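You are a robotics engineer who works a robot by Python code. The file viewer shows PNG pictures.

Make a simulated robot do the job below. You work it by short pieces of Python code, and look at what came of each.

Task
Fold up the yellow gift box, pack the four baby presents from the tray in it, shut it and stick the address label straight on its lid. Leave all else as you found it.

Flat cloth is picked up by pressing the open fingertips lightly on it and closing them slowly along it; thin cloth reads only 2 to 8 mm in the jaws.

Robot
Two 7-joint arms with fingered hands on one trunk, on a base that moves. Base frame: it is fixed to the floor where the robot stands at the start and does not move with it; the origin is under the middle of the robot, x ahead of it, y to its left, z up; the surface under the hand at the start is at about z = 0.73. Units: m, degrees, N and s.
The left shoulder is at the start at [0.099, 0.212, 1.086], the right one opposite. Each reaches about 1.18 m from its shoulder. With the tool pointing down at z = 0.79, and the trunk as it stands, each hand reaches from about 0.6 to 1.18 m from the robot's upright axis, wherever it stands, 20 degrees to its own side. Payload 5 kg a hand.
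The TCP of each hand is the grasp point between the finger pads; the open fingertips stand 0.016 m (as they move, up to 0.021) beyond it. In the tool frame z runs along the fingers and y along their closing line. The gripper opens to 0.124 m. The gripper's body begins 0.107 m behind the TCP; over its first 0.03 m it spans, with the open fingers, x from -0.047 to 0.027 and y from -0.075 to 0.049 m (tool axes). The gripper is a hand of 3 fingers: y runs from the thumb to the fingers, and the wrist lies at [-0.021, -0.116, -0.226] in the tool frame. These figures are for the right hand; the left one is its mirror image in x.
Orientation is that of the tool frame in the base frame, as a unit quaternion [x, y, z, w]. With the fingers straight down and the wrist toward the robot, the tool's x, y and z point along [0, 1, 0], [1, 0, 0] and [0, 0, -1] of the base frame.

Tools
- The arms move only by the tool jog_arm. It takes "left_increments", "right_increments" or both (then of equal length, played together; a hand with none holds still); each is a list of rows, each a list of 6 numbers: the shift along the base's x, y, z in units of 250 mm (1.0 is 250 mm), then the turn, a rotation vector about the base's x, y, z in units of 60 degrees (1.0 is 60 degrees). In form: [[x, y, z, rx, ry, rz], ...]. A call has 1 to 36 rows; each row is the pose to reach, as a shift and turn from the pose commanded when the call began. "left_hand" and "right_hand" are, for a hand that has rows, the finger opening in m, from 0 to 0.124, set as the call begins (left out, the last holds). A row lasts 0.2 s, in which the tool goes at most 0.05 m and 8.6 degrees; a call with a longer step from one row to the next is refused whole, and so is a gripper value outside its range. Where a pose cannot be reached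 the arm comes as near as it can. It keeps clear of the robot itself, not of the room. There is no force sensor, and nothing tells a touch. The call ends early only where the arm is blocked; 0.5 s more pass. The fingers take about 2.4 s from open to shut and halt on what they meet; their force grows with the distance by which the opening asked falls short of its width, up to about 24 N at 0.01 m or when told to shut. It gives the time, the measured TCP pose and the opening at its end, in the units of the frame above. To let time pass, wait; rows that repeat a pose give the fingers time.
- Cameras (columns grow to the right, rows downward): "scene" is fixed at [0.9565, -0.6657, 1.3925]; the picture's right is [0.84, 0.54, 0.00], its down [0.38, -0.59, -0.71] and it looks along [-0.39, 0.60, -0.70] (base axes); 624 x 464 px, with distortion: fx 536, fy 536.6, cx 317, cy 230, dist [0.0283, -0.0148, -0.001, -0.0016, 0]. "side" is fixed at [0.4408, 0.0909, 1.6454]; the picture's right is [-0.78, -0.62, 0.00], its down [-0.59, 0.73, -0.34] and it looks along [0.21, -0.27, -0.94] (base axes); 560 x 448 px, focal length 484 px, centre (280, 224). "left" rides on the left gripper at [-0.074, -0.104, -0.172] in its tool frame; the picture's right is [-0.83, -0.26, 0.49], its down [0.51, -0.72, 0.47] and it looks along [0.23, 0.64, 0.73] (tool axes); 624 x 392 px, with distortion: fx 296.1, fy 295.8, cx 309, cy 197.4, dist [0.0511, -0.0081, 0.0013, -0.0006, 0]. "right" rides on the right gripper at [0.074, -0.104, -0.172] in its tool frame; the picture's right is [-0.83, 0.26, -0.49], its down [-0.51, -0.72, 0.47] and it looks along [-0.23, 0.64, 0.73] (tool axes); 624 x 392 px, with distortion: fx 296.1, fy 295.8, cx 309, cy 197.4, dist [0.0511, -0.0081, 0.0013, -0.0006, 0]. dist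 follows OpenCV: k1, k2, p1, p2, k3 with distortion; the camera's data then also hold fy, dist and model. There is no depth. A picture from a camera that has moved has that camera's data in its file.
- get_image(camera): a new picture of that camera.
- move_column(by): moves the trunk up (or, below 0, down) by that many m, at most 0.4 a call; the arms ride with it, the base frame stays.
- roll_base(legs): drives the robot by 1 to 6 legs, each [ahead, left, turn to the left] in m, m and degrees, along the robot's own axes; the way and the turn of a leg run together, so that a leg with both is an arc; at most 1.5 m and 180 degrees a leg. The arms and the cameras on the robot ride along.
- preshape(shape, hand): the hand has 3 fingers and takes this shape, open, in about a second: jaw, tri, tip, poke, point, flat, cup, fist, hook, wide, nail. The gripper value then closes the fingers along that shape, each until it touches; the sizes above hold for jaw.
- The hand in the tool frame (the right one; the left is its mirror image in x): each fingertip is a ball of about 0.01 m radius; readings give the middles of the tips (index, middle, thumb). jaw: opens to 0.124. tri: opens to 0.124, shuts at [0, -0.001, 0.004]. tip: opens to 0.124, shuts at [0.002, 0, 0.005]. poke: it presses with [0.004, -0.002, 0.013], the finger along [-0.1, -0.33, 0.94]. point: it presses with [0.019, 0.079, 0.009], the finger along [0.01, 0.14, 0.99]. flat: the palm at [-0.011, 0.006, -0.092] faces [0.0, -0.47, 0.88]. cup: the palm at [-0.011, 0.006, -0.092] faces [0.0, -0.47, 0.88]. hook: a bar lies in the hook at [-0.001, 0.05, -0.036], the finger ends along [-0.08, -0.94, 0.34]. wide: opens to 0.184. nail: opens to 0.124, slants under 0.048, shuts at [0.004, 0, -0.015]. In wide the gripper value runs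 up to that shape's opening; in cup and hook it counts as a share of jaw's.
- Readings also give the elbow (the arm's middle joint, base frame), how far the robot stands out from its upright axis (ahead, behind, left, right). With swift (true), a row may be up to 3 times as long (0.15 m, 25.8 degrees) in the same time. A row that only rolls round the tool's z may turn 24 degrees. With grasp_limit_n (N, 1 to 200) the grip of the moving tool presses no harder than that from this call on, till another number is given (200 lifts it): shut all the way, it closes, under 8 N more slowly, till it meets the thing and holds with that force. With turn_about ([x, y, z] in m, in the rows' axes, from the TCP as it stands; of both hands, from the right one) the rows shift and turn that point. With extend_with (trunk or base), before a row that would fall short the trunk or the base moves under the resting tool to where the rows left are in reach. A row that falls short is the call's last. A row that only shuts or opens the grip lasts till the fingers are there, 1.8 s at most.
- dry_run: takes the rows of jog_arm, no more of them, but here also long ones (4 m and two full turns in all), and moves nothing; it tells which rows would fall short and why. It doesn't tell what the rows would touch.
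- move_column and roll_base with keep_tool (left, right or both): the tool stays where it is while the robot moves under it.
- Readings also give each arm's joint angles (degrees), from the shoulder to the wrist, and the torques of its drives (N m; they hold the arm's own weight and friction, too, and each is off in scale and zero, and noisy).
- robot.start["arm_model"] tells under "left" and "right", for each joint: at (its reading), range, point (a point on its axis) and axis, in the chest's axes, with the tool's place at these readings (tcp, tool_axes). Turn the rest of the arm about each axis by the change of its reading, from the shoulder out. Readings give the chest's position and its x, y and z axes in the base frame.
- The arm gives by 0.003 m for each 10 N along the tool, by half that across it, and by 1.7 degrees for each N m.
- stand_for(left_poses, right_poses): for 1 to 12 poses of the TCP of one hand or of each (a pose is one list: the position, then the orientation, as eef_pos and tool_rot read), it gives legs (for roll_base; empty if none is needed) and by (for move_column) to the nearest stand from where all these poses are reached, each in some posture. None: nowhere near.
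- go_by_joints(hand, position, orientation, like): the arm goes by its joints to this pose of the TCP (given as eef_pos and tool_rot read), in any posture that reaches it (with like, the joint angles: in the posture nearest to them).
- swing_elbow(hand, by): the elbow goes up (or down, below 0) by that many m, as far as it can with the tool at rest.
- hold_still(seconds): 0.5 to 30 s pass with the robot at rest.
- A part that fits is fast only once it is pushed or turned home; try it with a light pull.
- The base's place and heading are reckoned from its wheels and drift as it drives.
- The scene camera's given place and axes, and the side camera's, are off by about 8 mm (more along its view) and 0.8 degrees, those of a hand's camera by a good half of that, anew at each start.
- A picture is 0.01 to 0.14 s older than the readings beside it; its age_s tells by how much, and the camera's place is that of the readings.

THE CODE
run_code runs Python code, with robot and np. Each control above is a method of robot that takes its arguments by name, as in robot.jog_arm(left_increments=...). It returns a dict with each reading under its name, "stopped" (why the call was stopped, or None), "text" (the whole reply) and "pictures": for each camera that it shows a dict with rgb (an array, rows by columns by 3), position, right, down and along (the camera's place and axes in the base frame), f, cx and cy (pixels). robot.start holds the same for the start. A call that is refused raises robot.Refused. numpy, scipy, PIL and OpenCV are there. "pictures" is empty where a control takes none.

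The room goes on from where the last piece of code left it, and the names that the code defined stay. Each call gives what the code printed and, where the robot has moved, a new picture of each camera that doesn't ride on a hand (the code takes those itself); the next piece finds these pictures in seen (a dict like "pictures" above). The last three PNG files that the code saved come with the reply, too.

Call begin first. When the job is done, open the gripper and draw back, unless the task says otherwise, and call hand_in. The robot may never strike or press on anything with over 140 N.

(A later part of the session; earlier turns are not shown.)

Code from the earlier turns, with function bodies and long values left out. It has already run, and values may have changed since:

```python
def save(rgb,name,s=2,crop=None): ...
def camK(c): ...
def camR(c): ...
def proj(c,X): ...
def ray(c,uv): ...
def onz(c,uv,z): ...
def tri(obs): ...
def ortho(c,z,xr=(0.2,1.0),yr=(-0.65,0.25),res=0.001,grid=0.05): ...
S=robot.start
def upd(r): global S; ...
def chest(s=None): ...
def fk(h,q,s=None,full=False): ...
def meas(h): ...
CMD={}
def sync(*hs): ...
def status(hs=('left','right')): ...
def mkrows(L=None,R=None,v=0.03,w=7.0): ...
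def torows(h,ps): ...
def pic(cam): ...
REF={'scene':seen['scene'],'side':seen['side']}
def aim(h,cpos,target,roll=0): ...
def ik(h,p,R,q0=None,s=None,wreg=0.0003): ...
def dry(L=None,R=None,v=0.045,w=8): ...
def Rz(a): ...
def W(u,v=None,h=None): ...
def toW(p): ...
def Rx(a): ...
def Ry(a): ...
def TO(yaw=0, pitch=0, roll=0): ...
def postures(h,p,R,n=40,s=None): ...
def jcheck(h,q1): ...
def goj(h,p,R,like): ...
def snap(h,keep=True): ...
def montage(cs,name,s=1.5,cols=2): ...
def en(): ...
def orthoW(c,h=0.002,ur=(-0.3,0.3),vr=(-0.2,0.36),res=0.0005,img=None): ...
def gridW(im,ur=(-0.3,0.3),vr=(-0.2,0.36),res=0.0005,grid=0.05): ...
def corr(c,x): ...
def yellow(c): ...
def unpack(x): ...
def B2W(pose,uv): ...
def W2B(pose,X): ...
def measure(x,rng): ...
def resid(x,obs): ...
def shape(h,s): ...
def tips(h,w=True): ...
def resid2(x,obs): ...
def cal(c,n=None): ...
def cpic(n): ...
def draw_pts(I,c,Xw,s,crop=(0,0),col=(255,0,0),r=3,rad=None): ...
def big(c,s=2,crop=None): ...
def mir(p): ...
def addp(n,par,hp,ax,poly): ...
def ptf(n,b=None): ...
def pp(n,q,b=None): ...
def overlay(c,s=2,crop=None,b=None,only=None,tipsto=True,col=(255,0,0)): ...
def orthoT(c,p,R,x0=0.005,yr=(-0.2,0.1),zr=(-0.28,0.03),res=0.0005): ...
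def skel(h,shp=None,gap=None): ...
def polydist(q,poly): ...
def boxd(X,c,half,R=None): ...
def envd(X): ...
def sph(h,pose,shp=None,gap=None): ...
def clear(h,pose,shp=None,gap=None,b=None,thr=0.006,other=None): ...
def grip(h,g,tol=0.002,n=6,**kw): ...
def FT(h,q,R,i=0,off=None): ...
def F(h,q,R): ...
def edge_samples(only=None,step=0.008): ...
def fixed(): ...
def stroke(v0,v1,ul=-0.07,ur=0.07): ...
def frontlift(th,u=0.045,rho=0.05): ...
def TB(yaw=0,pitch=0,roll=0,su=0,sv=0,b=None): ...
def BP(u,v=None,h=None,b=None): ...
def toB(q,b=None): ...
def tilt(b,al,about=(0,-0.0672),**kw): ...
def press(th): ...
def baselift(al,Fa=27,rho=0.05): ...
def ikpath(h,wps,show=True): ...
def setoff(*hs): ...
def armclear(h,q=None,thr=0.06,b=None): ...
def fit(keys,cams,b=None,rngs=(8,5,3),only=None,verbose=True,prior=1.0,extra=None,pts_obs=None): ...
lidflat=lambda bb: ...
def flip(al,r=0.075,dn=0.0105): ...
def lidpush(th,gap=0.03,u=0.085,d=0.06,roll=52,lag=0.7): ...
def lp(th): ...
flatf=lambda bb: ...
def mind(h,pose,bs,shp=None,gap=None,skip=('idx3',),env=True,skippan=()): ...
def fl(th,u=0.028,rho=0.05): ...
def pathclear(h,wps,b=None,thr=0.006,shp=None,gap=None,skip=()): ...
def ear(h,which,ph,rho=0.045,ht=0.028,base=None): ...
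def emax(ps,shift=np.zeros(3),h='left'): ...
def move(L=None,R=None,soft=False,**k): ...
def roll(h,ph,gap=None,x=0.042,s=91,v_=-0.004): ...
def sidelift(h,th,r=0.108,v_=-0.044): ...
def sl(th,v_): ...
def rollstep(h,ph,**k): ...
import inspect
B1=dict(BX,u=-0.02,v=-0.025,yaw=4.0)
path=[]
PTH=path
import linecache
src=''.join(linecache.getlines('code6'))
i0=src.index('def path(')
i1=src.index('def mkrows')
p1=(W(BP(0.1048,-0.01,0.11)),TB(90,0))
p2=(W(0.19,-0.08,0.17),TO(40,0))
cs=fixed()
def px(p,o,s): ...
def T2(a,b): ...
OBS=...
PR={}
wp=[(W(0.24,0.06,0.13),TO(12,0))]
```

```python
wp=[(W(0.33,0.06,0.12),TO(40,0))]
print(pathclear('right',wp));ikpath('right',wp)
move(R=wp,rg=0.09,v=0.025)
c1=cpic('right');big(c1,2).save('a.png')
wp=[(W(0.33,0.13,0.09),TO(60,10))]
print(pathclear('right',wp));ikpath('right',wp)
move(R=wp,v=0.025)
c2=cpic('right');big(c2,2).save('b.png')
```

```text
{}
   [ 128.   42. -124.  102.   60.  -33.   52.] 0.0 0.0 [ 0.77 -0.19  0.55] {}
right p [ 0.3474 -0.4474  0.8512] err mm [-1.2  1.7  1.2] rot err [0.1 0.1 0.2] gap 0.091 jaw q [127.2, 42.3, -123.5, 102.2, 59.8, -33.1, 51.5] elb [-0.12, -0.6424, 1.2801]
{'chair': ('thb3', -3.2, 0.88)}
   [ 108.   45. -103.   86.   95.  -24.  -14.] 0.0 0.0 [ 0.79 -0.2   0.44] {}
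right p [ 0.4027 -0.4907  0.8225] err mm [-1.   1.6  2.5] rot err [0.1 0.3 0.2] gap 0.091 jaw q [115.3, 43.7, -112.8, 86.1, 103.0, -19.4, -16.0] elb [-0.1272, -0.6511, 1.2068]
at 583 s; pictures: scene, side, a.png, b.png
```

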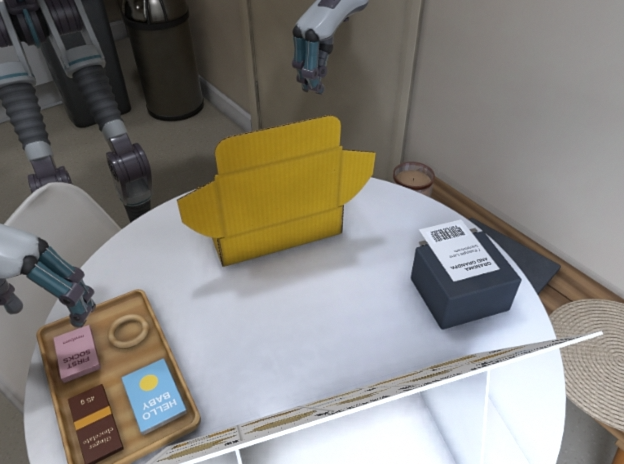

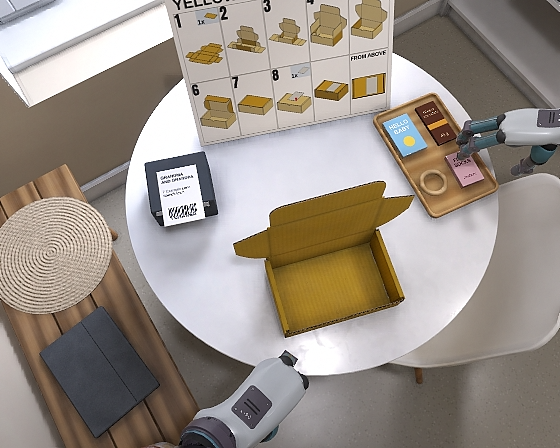

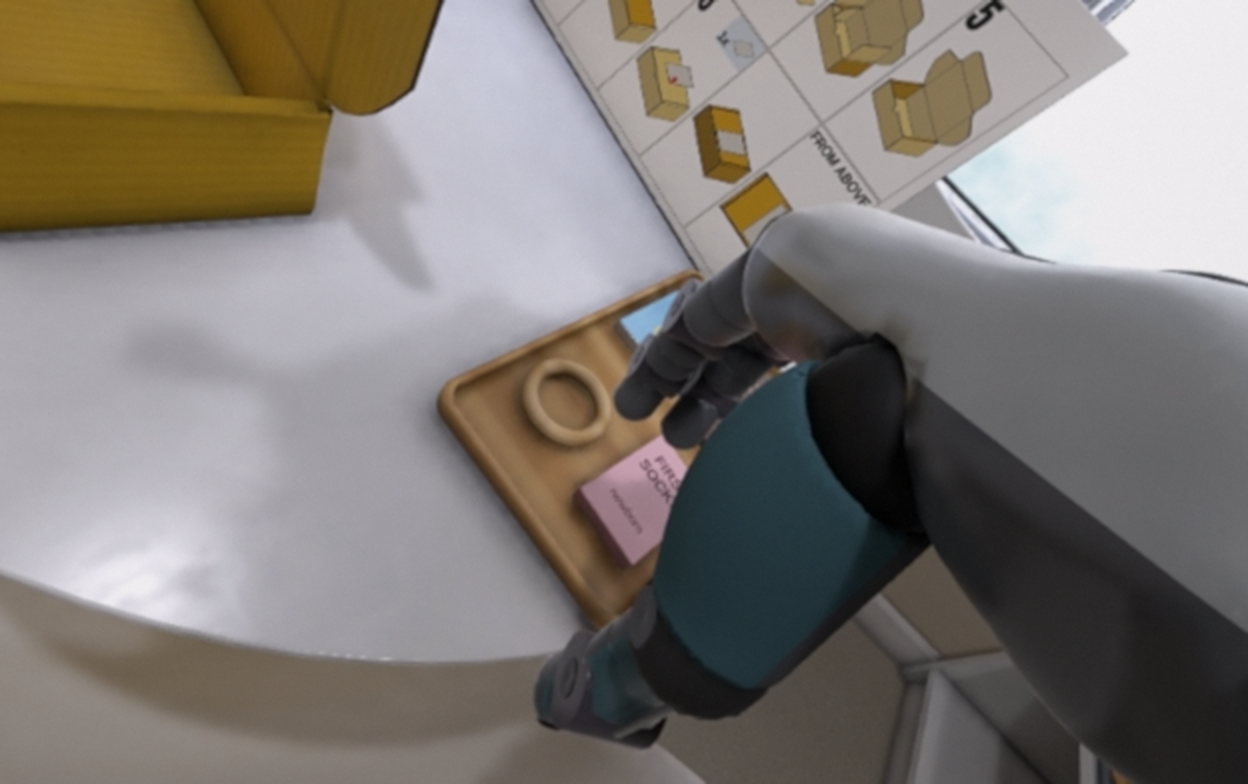

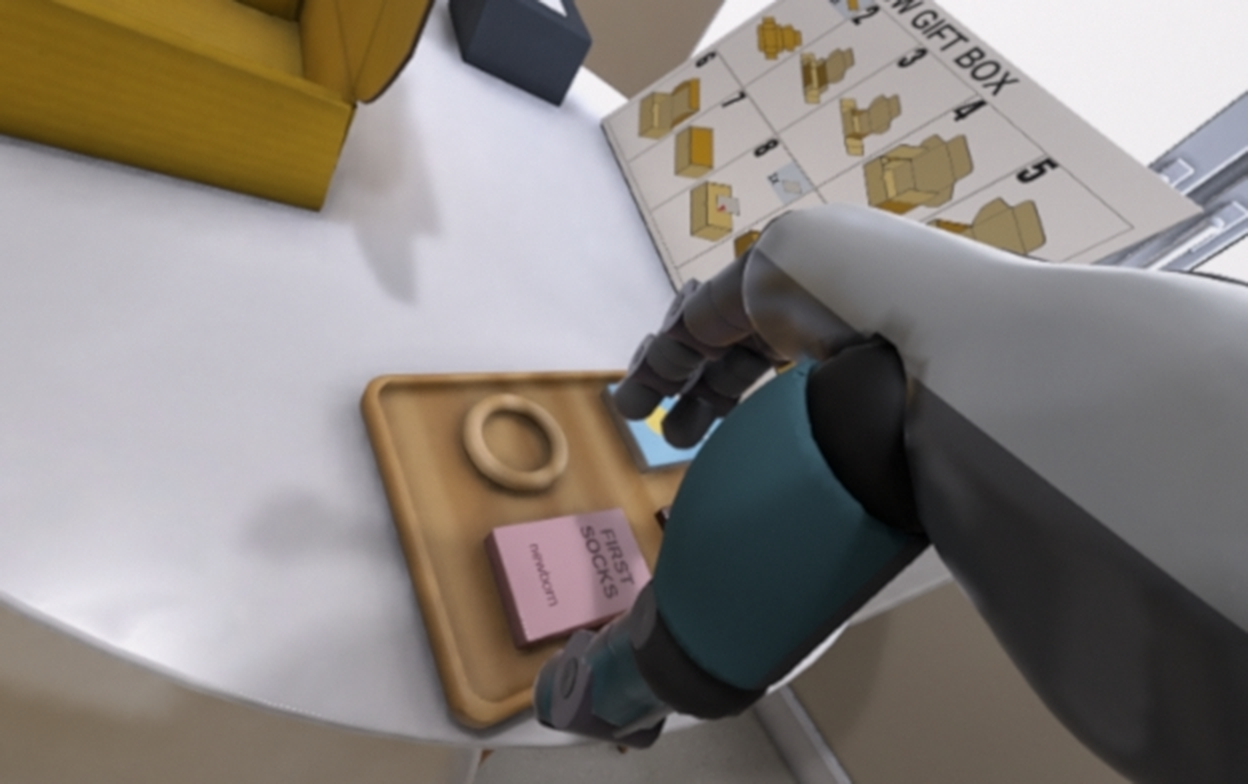

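```python
print(tips('right'))
move(R=[(W(0.30,0.13,0.16),TO(45,5))],v=0.02,quiet=True)
cs2=fixed()
print(type(REF), REF.keys() if isinstance(REF,dict) else len(REF))
r0=REF['side'] if isinstance(REF,dict) else REF[1]
r0=r0['rgb'] if isinstance(r0,dict) else r0
r1=REF['scene'] if isinstance(REF,dict) else REF[0]
r1=r1['rgb'] if isinstance(r1,dict) else r1
d0=np.clip(128+2*(cs2[1]['rgb'].astype(int)-r0),0,255).astype(np.uint8);d1=np.clip(128+2*(cs2[0]['rgb'].astype(int)-r1),0,255).astype(np.uint8)
montage([d1,d0],'a.png',s=1.2)
big(c2,6,(220,180,360,340)).save('b.png')
```

```text
[[0.2785 0.1479 0.0972]
 [0.2907 0.1696 0.0969]
 [0.3772 0.1015 0.0794]]
<class 'dict'> dict_keys(['scene', 'side'])
at 584 s; pictures: scene, side, a.png, b.png
```

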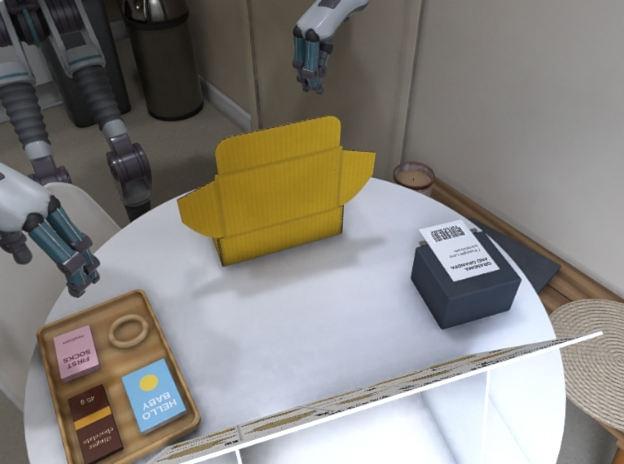

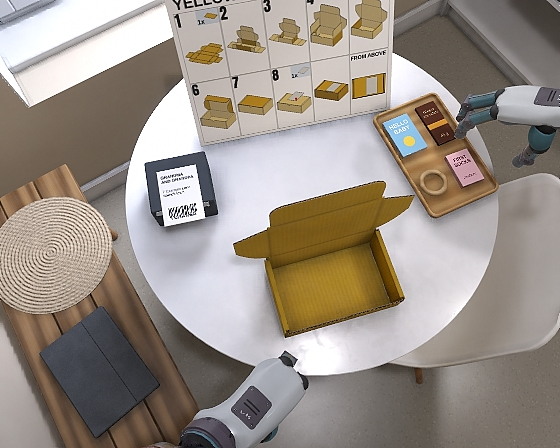

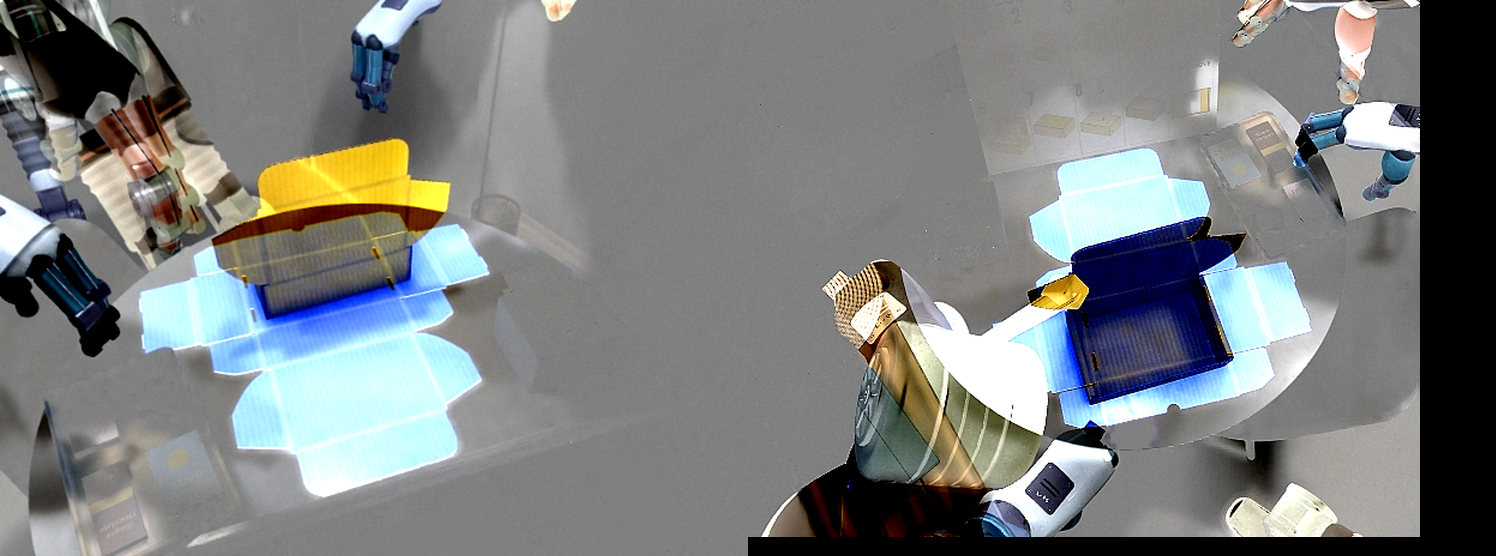

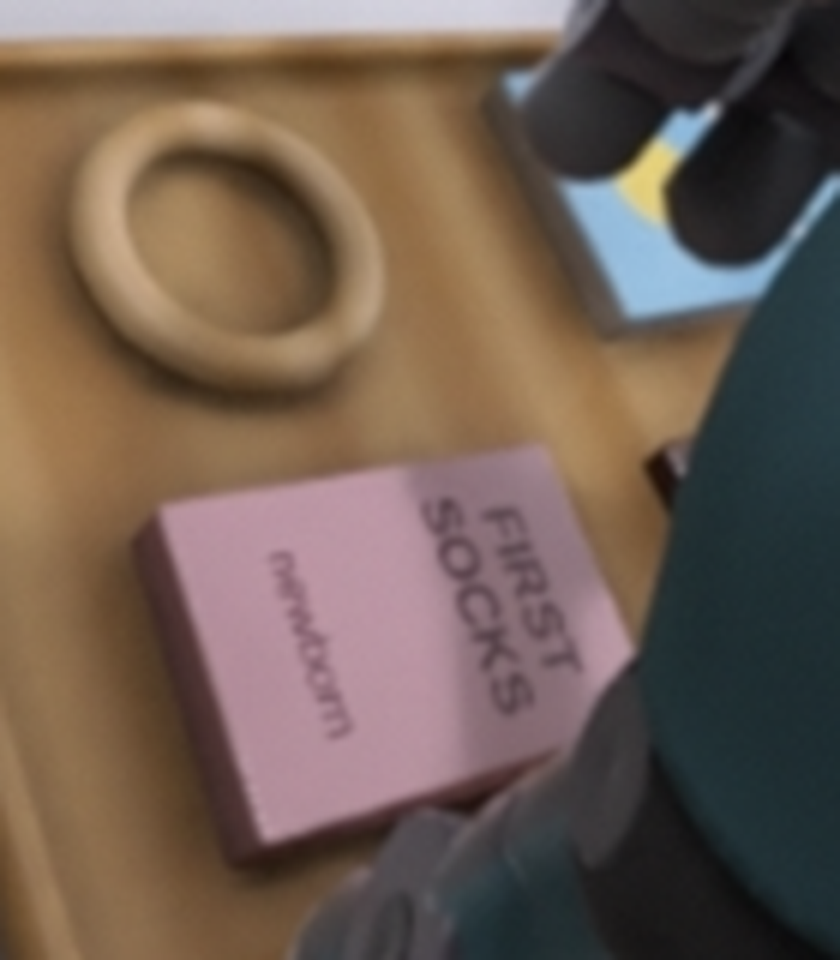

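```python
def T3(a,b,c):
    r=tri([(cs[0],px(a,(20,280),5)),(cs[1],px(b,(365,85),7)),(c2,px(c,(220,180),6))])
    return toW(r[0] if isinstance(r,tuple) else r),r
def hbot(P,c,uv):
    hs=np.linspace(-0.01,0.03,401);U=proj(c,W(np.c_[np.full(401,P[0]),np.full(401,P[1]),hs]));d=np.linalg.norm(U-uv,axis=1);return hs[d.argmin()],d.min()
for nm,ab,ct,cb in [('socks nl',OBS['socks'][0],(160,505),(133,545)),('socks nr',OBS['socks'][1],(262,848),(233,868)),('socks fl',OBS['socks'][3],(545,445),None),('book nr',OBS['book'][1],(627,322),(608,341)),('ring',OBS['ring'][0],(227,247),None),('choc nl',OBS['choc'][0],(665,441),(643,462))]:
    P,r=T3(*ab,ct);print(nm,P.round(4),r[1] if isinstance(r,tuple) else '')
    if cb:
        Pc=toW(onz(c2,px(ct,(220,180),6),0.73+P[2])).ravel();print('   ',Pc.round(4),hbot(Pc,c2,px(cb,(220,180),6)))
for k,(a,b) in {'book':((608,758),(618,776)),'socks':((208,495),(226,516)),'choc':((513,830),(517,846))}.items():
    Pc=toW(onz(cs[0],px(a,(20,280),5),0.73+PR[k]['c'][2])).ravel();print(k,Pc.round(4),hbot(Pc,cs[0],px(b,(20,280),5)))
im=[orthoW(c,h=0.016,ur=(0.13,0.4),vr=(0.05,0.37),res=0.0004) for c in cs]
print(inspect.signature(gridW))
montage(im,'a.png',s=1)
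```

```text
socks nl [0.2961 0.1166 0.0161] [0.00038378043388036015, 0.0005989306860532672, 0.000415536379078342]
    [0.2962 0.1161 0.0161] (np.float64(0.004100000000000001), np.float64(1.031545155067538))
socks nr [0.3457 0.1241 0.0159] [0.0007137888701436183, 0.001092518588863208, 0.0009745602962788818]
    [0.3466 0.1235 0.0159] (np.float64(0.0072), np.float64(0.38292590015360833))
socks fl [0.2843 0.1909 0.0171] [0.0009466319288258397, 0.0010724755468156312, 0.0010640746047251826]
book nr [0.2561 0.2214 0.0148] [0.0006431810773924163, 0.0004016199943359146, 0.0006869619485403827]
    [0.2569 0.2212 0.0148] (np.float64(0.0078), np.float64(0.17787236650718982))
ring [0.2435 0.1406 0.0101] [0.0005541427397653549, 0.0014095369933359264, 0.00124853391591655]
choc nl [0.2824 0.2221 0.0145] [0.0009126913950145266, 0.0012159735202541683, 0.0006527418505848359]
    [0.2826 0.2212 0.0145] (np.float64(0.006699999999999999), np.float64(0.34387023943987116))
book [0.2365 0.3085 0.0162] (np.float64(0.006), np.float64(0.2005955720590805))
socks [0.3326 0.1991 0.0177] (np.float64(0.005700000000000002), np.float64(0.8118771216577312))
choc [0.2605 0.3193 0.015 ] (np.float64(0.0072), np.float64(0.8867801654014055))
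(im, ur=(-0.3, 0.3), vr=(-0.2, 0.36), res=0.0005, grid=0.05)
at 584 s; pictures: a.png
```

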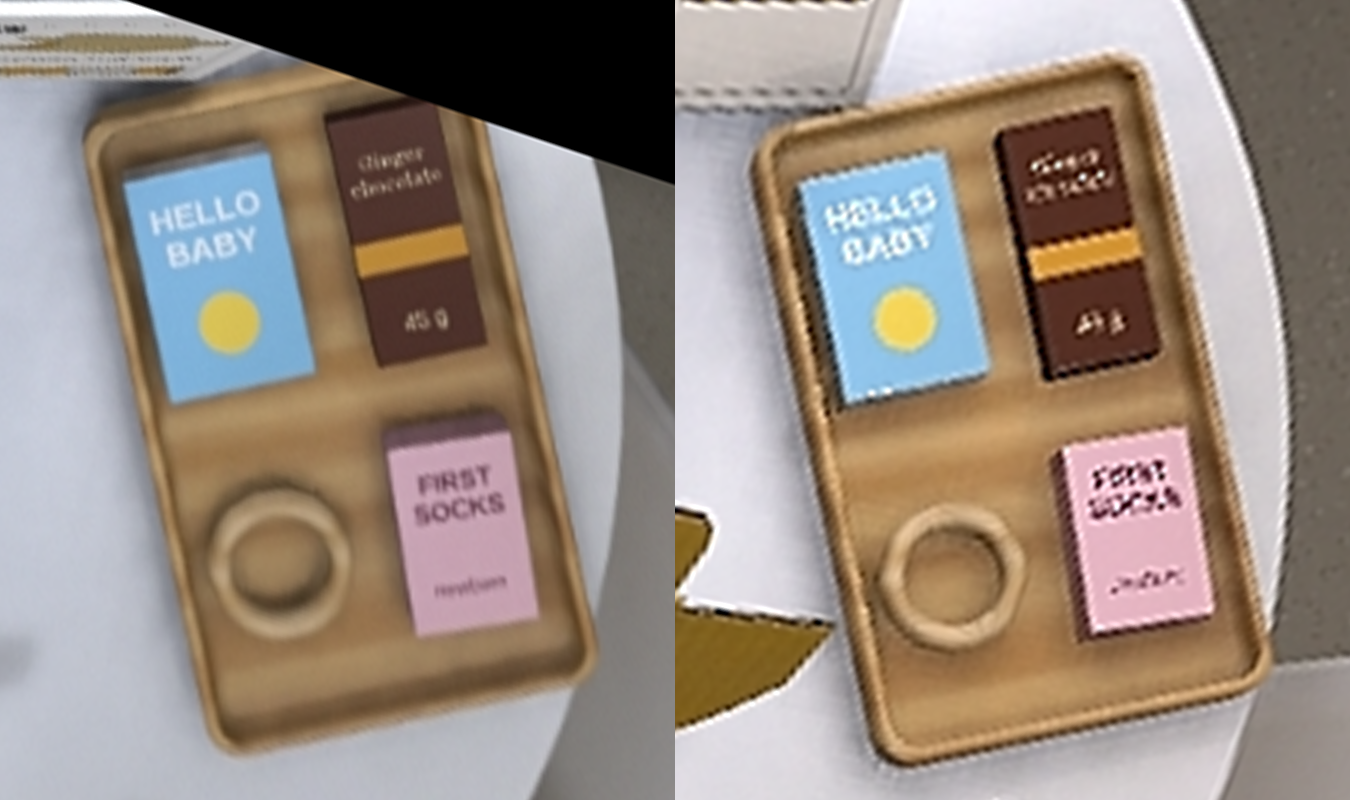

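```python
for gap in (0.05,0.068,0.1):
    nm,X,r=sph('right',(W(0,0,0),TO(0,0)),'jaw',gap)
    print(gap)
    for lo,hi in((-0.02,0.01),(0.01,0.03),(0.03,0.055),(0.055,0.09),(0.09,0.15),(0.15,0.3)):
        m=(X[:,2]>=lo)&(X[:,2]<hi)
        if m.any(): print('  z',lo,hi,'y',(X[m,1]-r[m]).min().round(3),(X[m,1]+r[m]).max().round(3),'u',(X[m,0]-r[m]).min().round(3),(X[m,0]+r[m]).max().round(3))
for gap,u,v,yw,ro in[(0.1,0,0,90,0),(0.1,0,-0.01,90,0),(0.068,-0.025,0,90,0),(0.068,-0.025,0,90,-6),(0.068,-0.025,0,90,6),(0.068,-0.025,0,80,0),(0.052,0.03,0,90,0),(0.052,0.03,0,80,0),(0.052,0.03,0,0,0)]:
    print(gap,u,v,yw,ro,clear('right',(W(BP(u,v,0.02)),TB(yw,0,ro)),'jaw',gap,thr=0.012))
```

```text
0.05
  z -0.02 0.01 y -0.048 0.046 u -0.019 0.026
  z 0.01 0.03 y -0.05 0.048 u -0.019 0.027
  z 0.03 0.055 y -0.053 0.051 u -0.021 0.029
  z 0.055 0.09 y -0.057 0.051 u -0.024 0.03
  z 0.09 0.15 y -0.081 0.05 u -0.028 0.048
  z 0.15 0.3 y -0.184 -0.029 u -0.1 0.089
0.068
  z -0.02 0.01 y -0.056 0.054 u -0.019 0.026
  z 0.01 0.03 y -0.056 0.055 u -0.02 0.027
  z 0.03 0.055 y -0.056 0.056 u -0.021 0.029
  z 0.055 0.09 y -0.059 0.054 u -0.024 0.03
  z 0.09 0.15 y -0.081 0.05 u -0.028 0.048
  z 0.15 0.3 y -0.184 -0.029 u -0.1 0.089
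0.1
  z -0.02 0.01 y -0.071 0.07 u -0.019 0.026
  z 0.01 0.03 y -0.069 0.069 u -0.02 0.027
  z 0.03 0.055 y -0.065 0.067 u -0.021 0.029
  z 0.055 0.09 y -0.064 0.061 u -0.024 0.03
  z 0.09 0.15 y -0.081 0.05 u -0.028 0.048
  z 0.15 0.3 y -0.184 -0.029 u -0.1 0.089
0.1 0 0 90 0 {'table': ('mid3', 5.0), 'base': ('mid3', 2.3), 'lid': ('wrist', 6.6), 'tuck': ('wrist', -3.7), 'wR': ('wrist', 11.1)}
0.1 0 -0.01 90 0 {'table': ('mid3', 5.0), 'base': ('mid3', 2.3), 'tuck': ('wrist', 5.7)}
0.068 -0.025 0 90 0 {'table': ('mid3', 5.0), 'base': ('mid3', 2.3), 'lid': ('wrist', 4.3), 'tuck': ('wrist', -8.1), 'wR': ('wrist', 9.0)}
0.068 -0.025 0 90 -6 {'table': ('idx3', 4.7), 'base': ('idx3', 2.0)}
0.068 -0.025 0 90 6 {'table': ('mid3', 3.4), 'base': ('mid3', 0.7), 'lid': ('wrist', -15.1), 'tuck': ('wrist', -31.7), 'wR': ('wrist', -9.2)}
0.068 -0.025 0 80 0 {'table': ('mid3', 5.0), 'base': ('mid3', 2.3)}
0.052 0.03 0 90 0 {'table': ('mid3', 5.0), 'base': ('mid3', 2.3)}
0.052 0.03 0 80 0 {'table': ('mid3', 5.0), 'base': ('mid3', 2.3)}
0.052 0.03 0 0 0 {'table': ('mid3', 5.0), 'base': ('mid3', 2.3)}
at 584 s; pictures: none, as the robot has not moved
```

```python
def settle(h,pose,n=1,tol=0.0008,zonly=False):
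    # correct the small standing error of the arm
    for i in range(n):
        e=meas(h)[0]-pose[0]
        if np.linalg.norm(e)<tol: break
        if zonly: e[:2]=0
        e=np.clip(e,-0.004,0.004)
        move(**{'L' if h=='left' else 'R':[(CMD[h][0]-e,pose[1])]},quiet=True,hold=1)
    print(h,'at',toW(meas(h)[0]).round(4),'target',toW(pose[0]).round(4))
RING=np.array([0.2434,0.141])
Rr=TO(12,0)
wp=[(W(*RING,0.09),Rr),(W(*RING,0.04),Rr)]
print(pathclear('right',wp,gap=0.07));ikpath('right',wp)
move(R=wp[:1],rg=0.07,v=0.02,quiet=True);grip('right',0.07)
move(R=wp[1:],v=0.012);settle('right',wp[1])
cr=cpic('right');cs=fixed()
I=big(cr,2);draw_pts(I,cr,np.array([[RING[0]+0.024*np.cos(a),RING[1]+0.024*np.sin(a),0.0105] for a in np.linspace(0,6.28,12)]),2,np.zeros(2),col=(255,0,0),rad=0.0045);I.save('a.png')
big(cs[0],4,(20,240,240,464)).save('b.png')
```

```text
{'tray': ('mid3', 3.0, 0.93)}
   [ 118.   27. -114.   86.   52.  -52.   79.] 0.0 0.0 [ 0.65 -0.14  0.49] {}
   [ 114.   26. -115.   83.   49.  -49.   81.] 0.0 0.0 [ 0.64 -0.14  0.46] {}
right gap 0.0704 [[0.008, 0.0451, 0.0052], [-0.0161, 0.0448, 0.0046], [-0.0002, -0.045, 0.0037]]
right p [ 0.4642 -0.4309  0.7705] err mm [-1.6 -0.1  0.5] rot err [ 0.3 -0.2 -0.1] gap 0.0704 jaw q [113.9, 26.8, -113.8, 83.3, 48.2, -49.9, 80.5] elb [-0.0099, -0.5716, 1.1885]
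right at [0.2427 0.141  0.0399] target [0.2434 0.141  0.04  ]
at 588 s; pictures: scene, side, a.png, b.png
```

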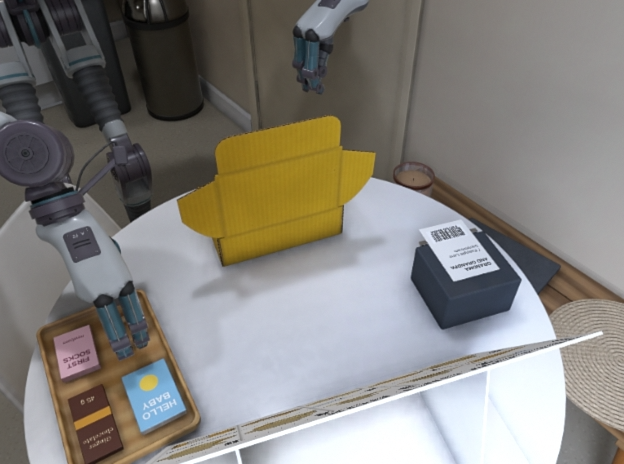

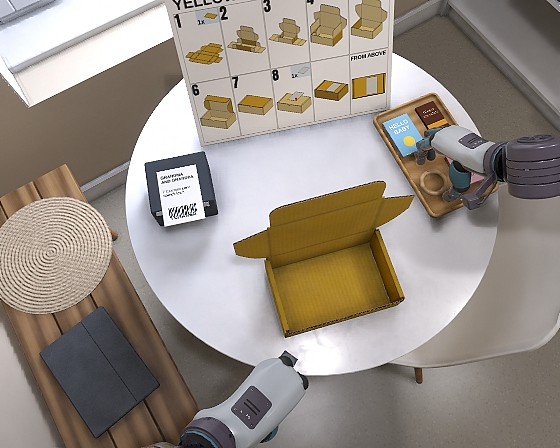

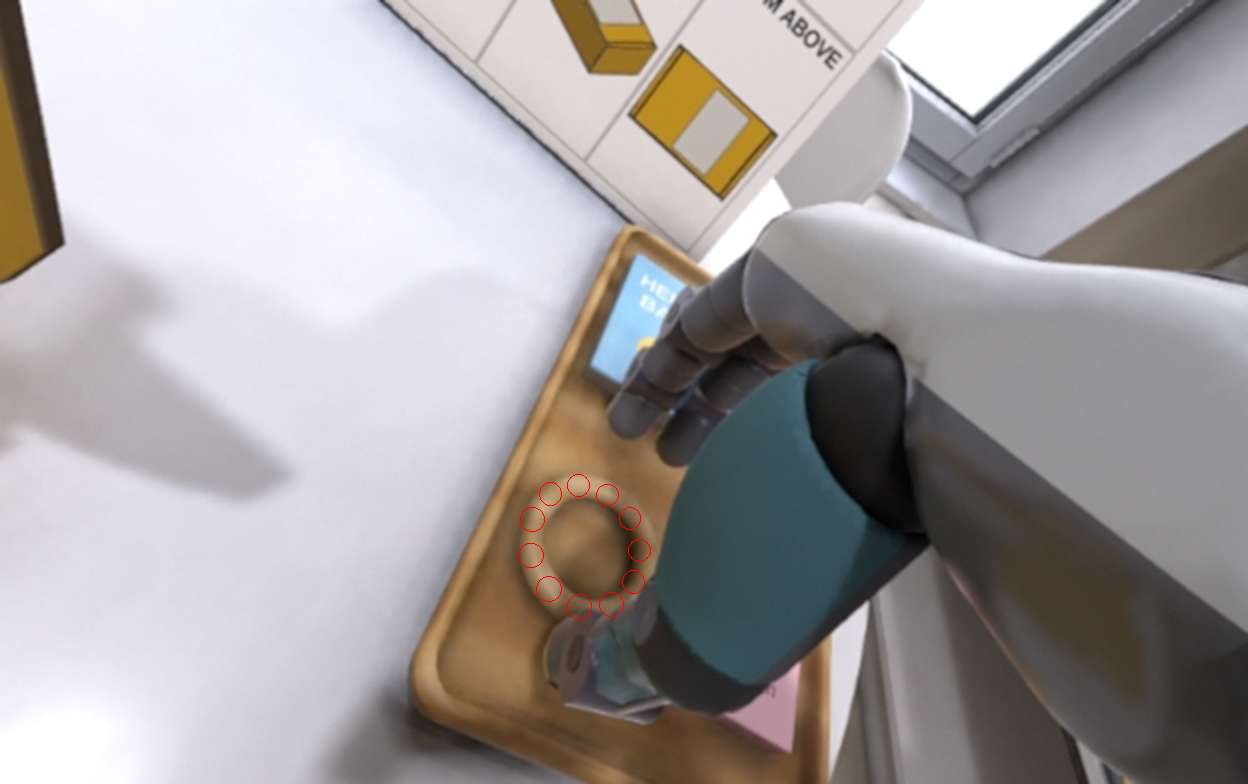

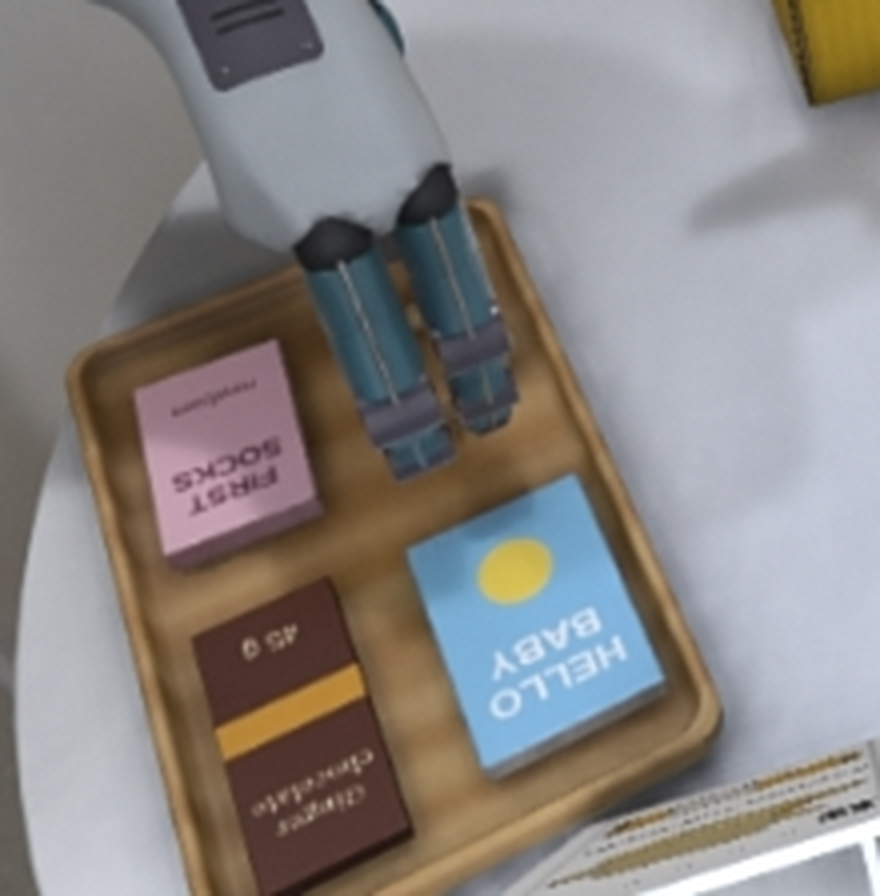

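```python
pg=W(*RING,0.0215)+Rr.apply([0.002,0,0])
move(R=[(pg+[0,0,0.006],Rr)],v=0.005,quiet=True);settle('right',(pg+[0,0,0.006],Rr))
off=CMD['right'][0]-(pg+[0,0,0.006])
for dz in (0.003,0.0,):
    move(R=[(pg+off+[0,0,dz],Rr)],v=0.002,quiet=True,hold=1);print(dz,toW(meas('right')[0]).round(4))
grip('right',0.0,grasp_limit_n=8)
move(R=[(pg+off+[0,0,0.03],Rr)],v=0.006)
print(S['right_fingertips'])
cr=cpic('right');cs=fixed()
big(cr,2).save('a.png');big(cs[1],5,(365,85,525,245)).save('b.png')
```

```text
right at [0.2413 0.1404 0.0282] target [0.2414 0.1406 0.0275]
0.003 [0.2428 0.1401 0.0243]
0.0 [0.2422 0.1408 0.0214]
right gap 0.0471 [[0.0077, 0.0311, 0.0048], [-0.0161, 0.0324, 0.0052], [0.001, -0.0357, 0.0043]]
right p [ 0.4654 -0.43    0.7821] err mm [-1.9  0.1  1.8] rot err [ 0.2 -0.1  0.1] gap 0.0181 jaw q [115.1, 26.8, -114.3, 83.7, 49.3, -50.0, 80.4] elb [-0.011, -0.5738, 1.1978]
[[0.0074, 0.0183, 0.0053], [-0.0146, 0.0186, 0.0051], [0.0001, -0.0214, 0.004]]
at 595 s; pictures: scene, side, a.png, b.png
```

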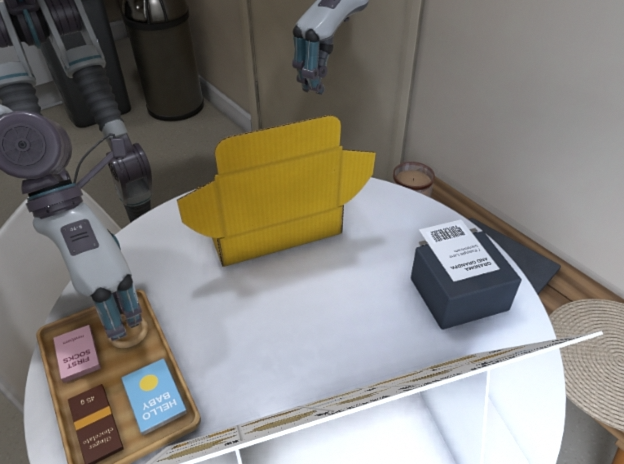

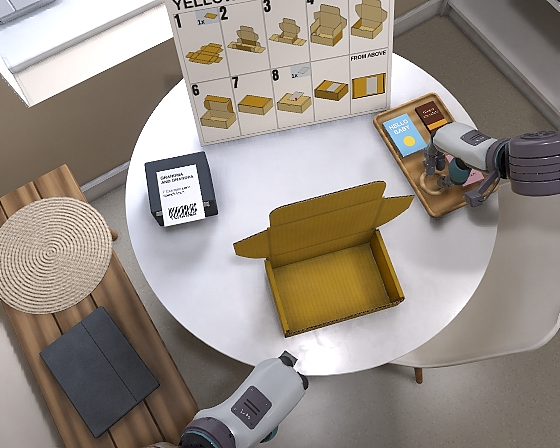

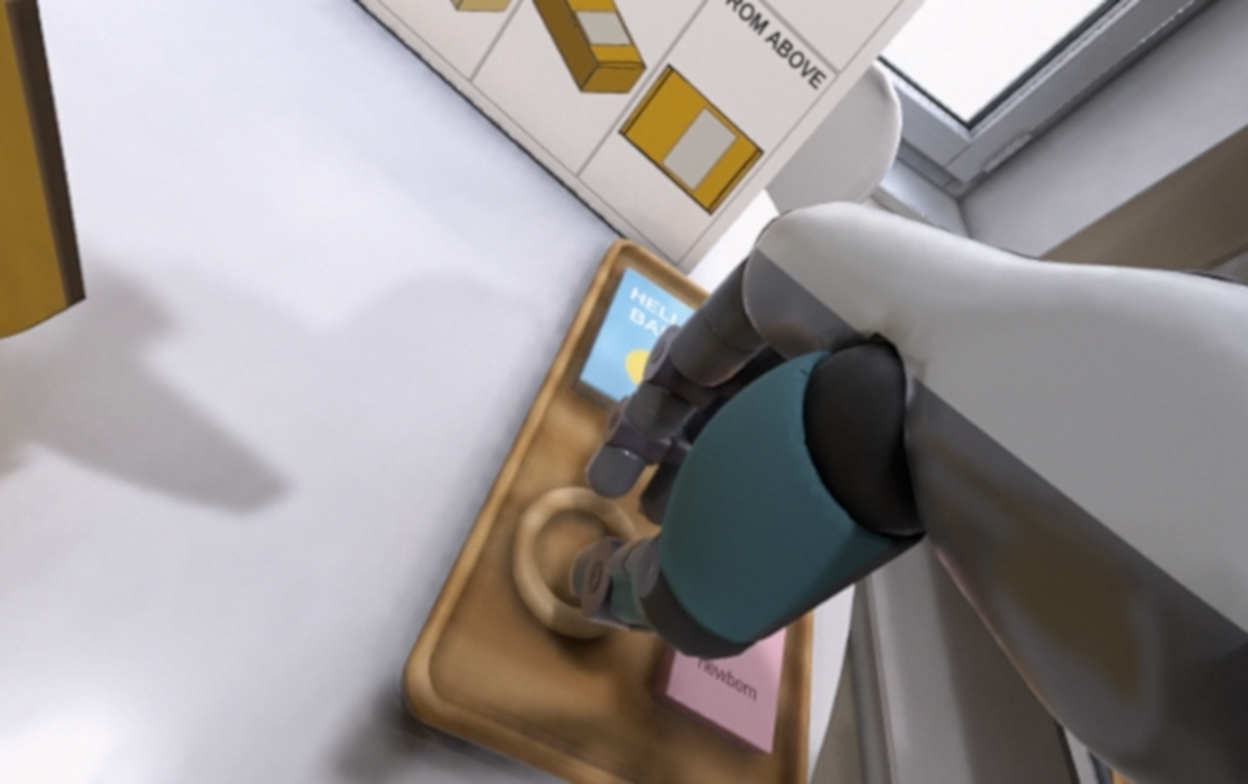

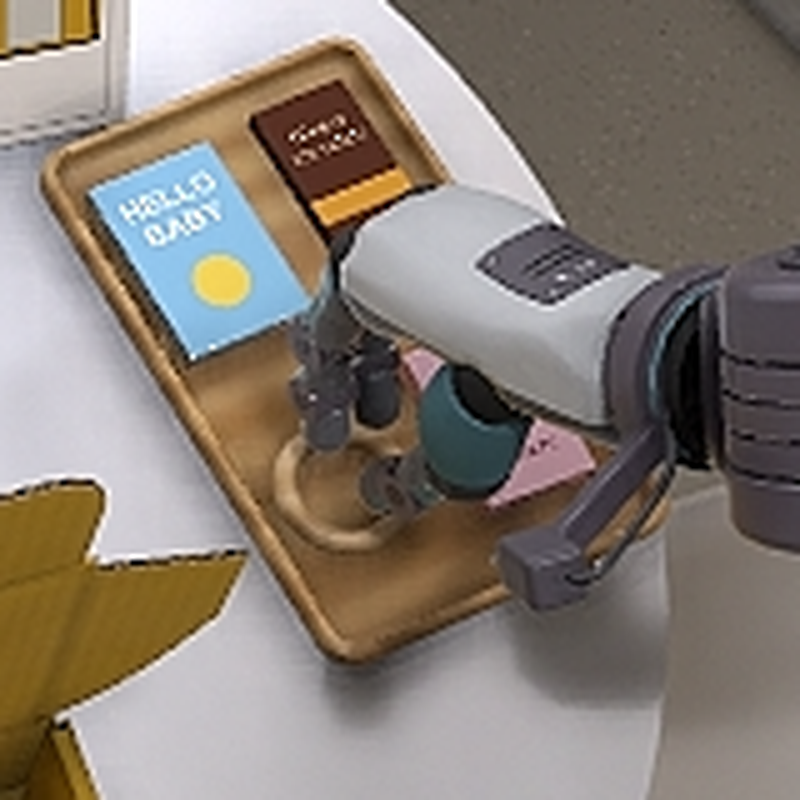

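```python
grip('right',0.072,grasp_limit_n=200)
cs=fixed()
move(R=[(pg+off+[0,0,0.002],Rr)],v=0.006,quiet=True)
for dz in (0,-0.0015,-0.003,-0.0045,-0.006):
    move(R=[(pg+off+[0,0,dz],Rr)],v=0.002,quiet=True,hold=1);e=meas('right')[0][2]-CMD['right'][0][2];print(dz,toW(meas('right')[0]).round(4),round(e*1000,1),S['right_fingertips'])
    if e>0.0025: break
cr=cpic('right');big(cr,4,(200,180,400,380)).save('a.png')
```

```text
right gap 0.0698 [[0.0076, 0.0447, 0.0055], [-0.0159, 0.045, 0.0051], [0.0003, -0.0467, 0.0045]]
0 [0.2436 0.1393 0.0219] 1.6 [[0.0076, 0.0447, 0.0055], [-0.0159, 0.045, 0.0051], [0.0003, -0.0467, 0.0045]]
-0.0015 [0.2434 0.1394 0.0217] 2.9 [[0.0069, 0.0464, 0.0042], [-0.0159, 0.045, 0.0051], [0.0003, -0.0467, 0.0045]]
at 600 s; pictures: scene, side, a.png
```

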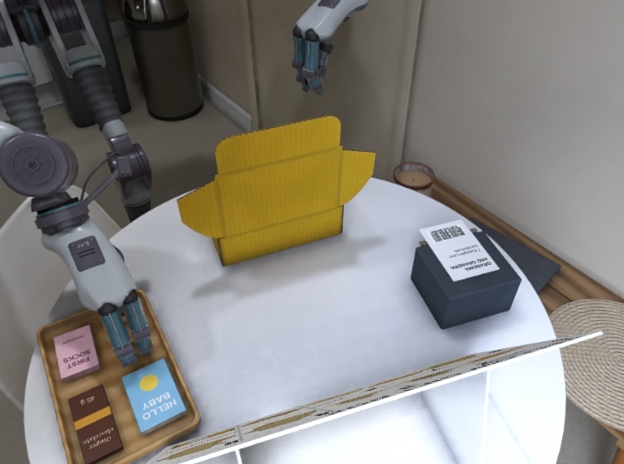

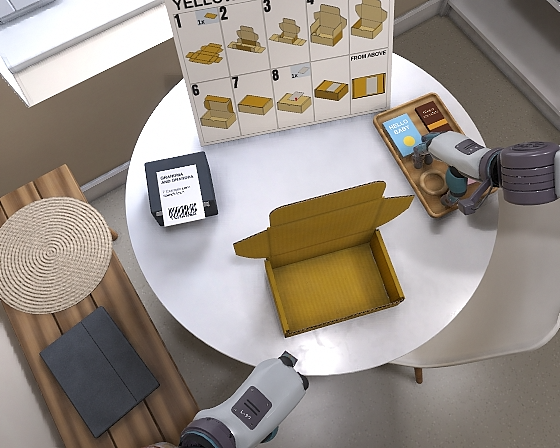

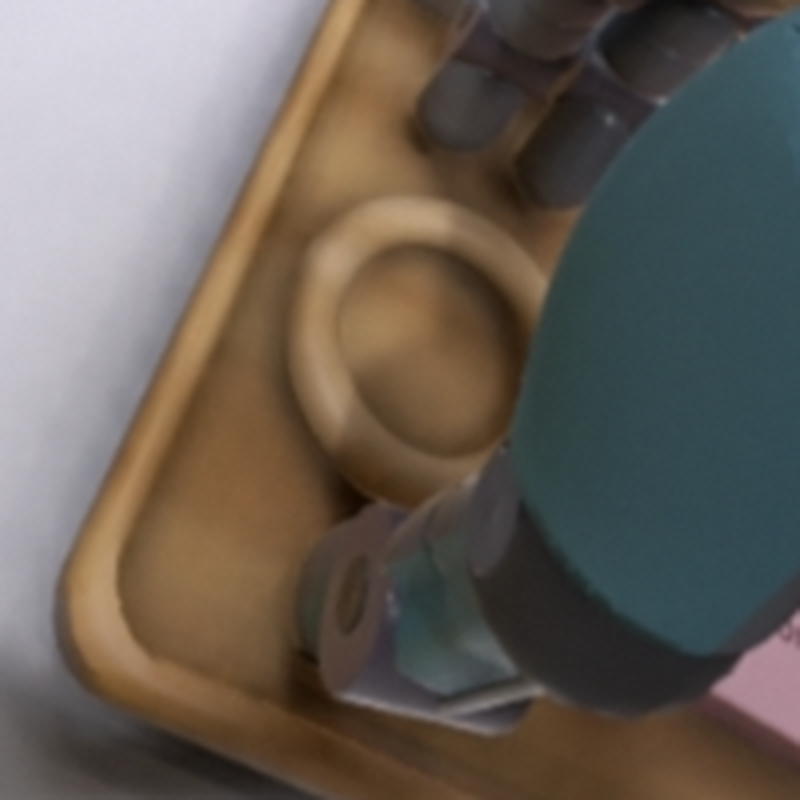

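```python
move(R=[(W(*RING,0.07),Rr)],v=0.012,quiet=True)
shape('right','nail');upd(robot.hold_still(seconds=1))
for g in (0.05,0.035,0.021):
    grip('right',g)
cr=cpic('right');cs=fixed();big(cr,2).save('a.png');big(cs[0],4,(20,240,240,464)).save('b.png');big(cs[1],5,(365,85,525,245)).save('c.png')
```

```text
nail 0.117 [[-0.0002, 0.071, 0.0024], [-0.0125, -0.0032, -0.0519], [-0.0003, -0.0719, 0.0007]] None
right gap 0.051 [[0.0032, 0.0351, -0.0128], [-0.0125, -0.0042, -0.0566], [0.0015, -0.0354, -0.0153]]
right gap 0.0357 [[0.0037, 0.0274, -0.0149], [-0.0126, -0.0044, -0.0559], [0.0041, -0.0281, -0.0173]]
right gap 0.0209 [[0.0047, 0.0205, -0.0141], [-0.0126, -0.0044, -0.0559], [0.003, -0.0223, -0.0161]]
at 609 s; pictures: scene, side, a.png, b.png, c.png
```

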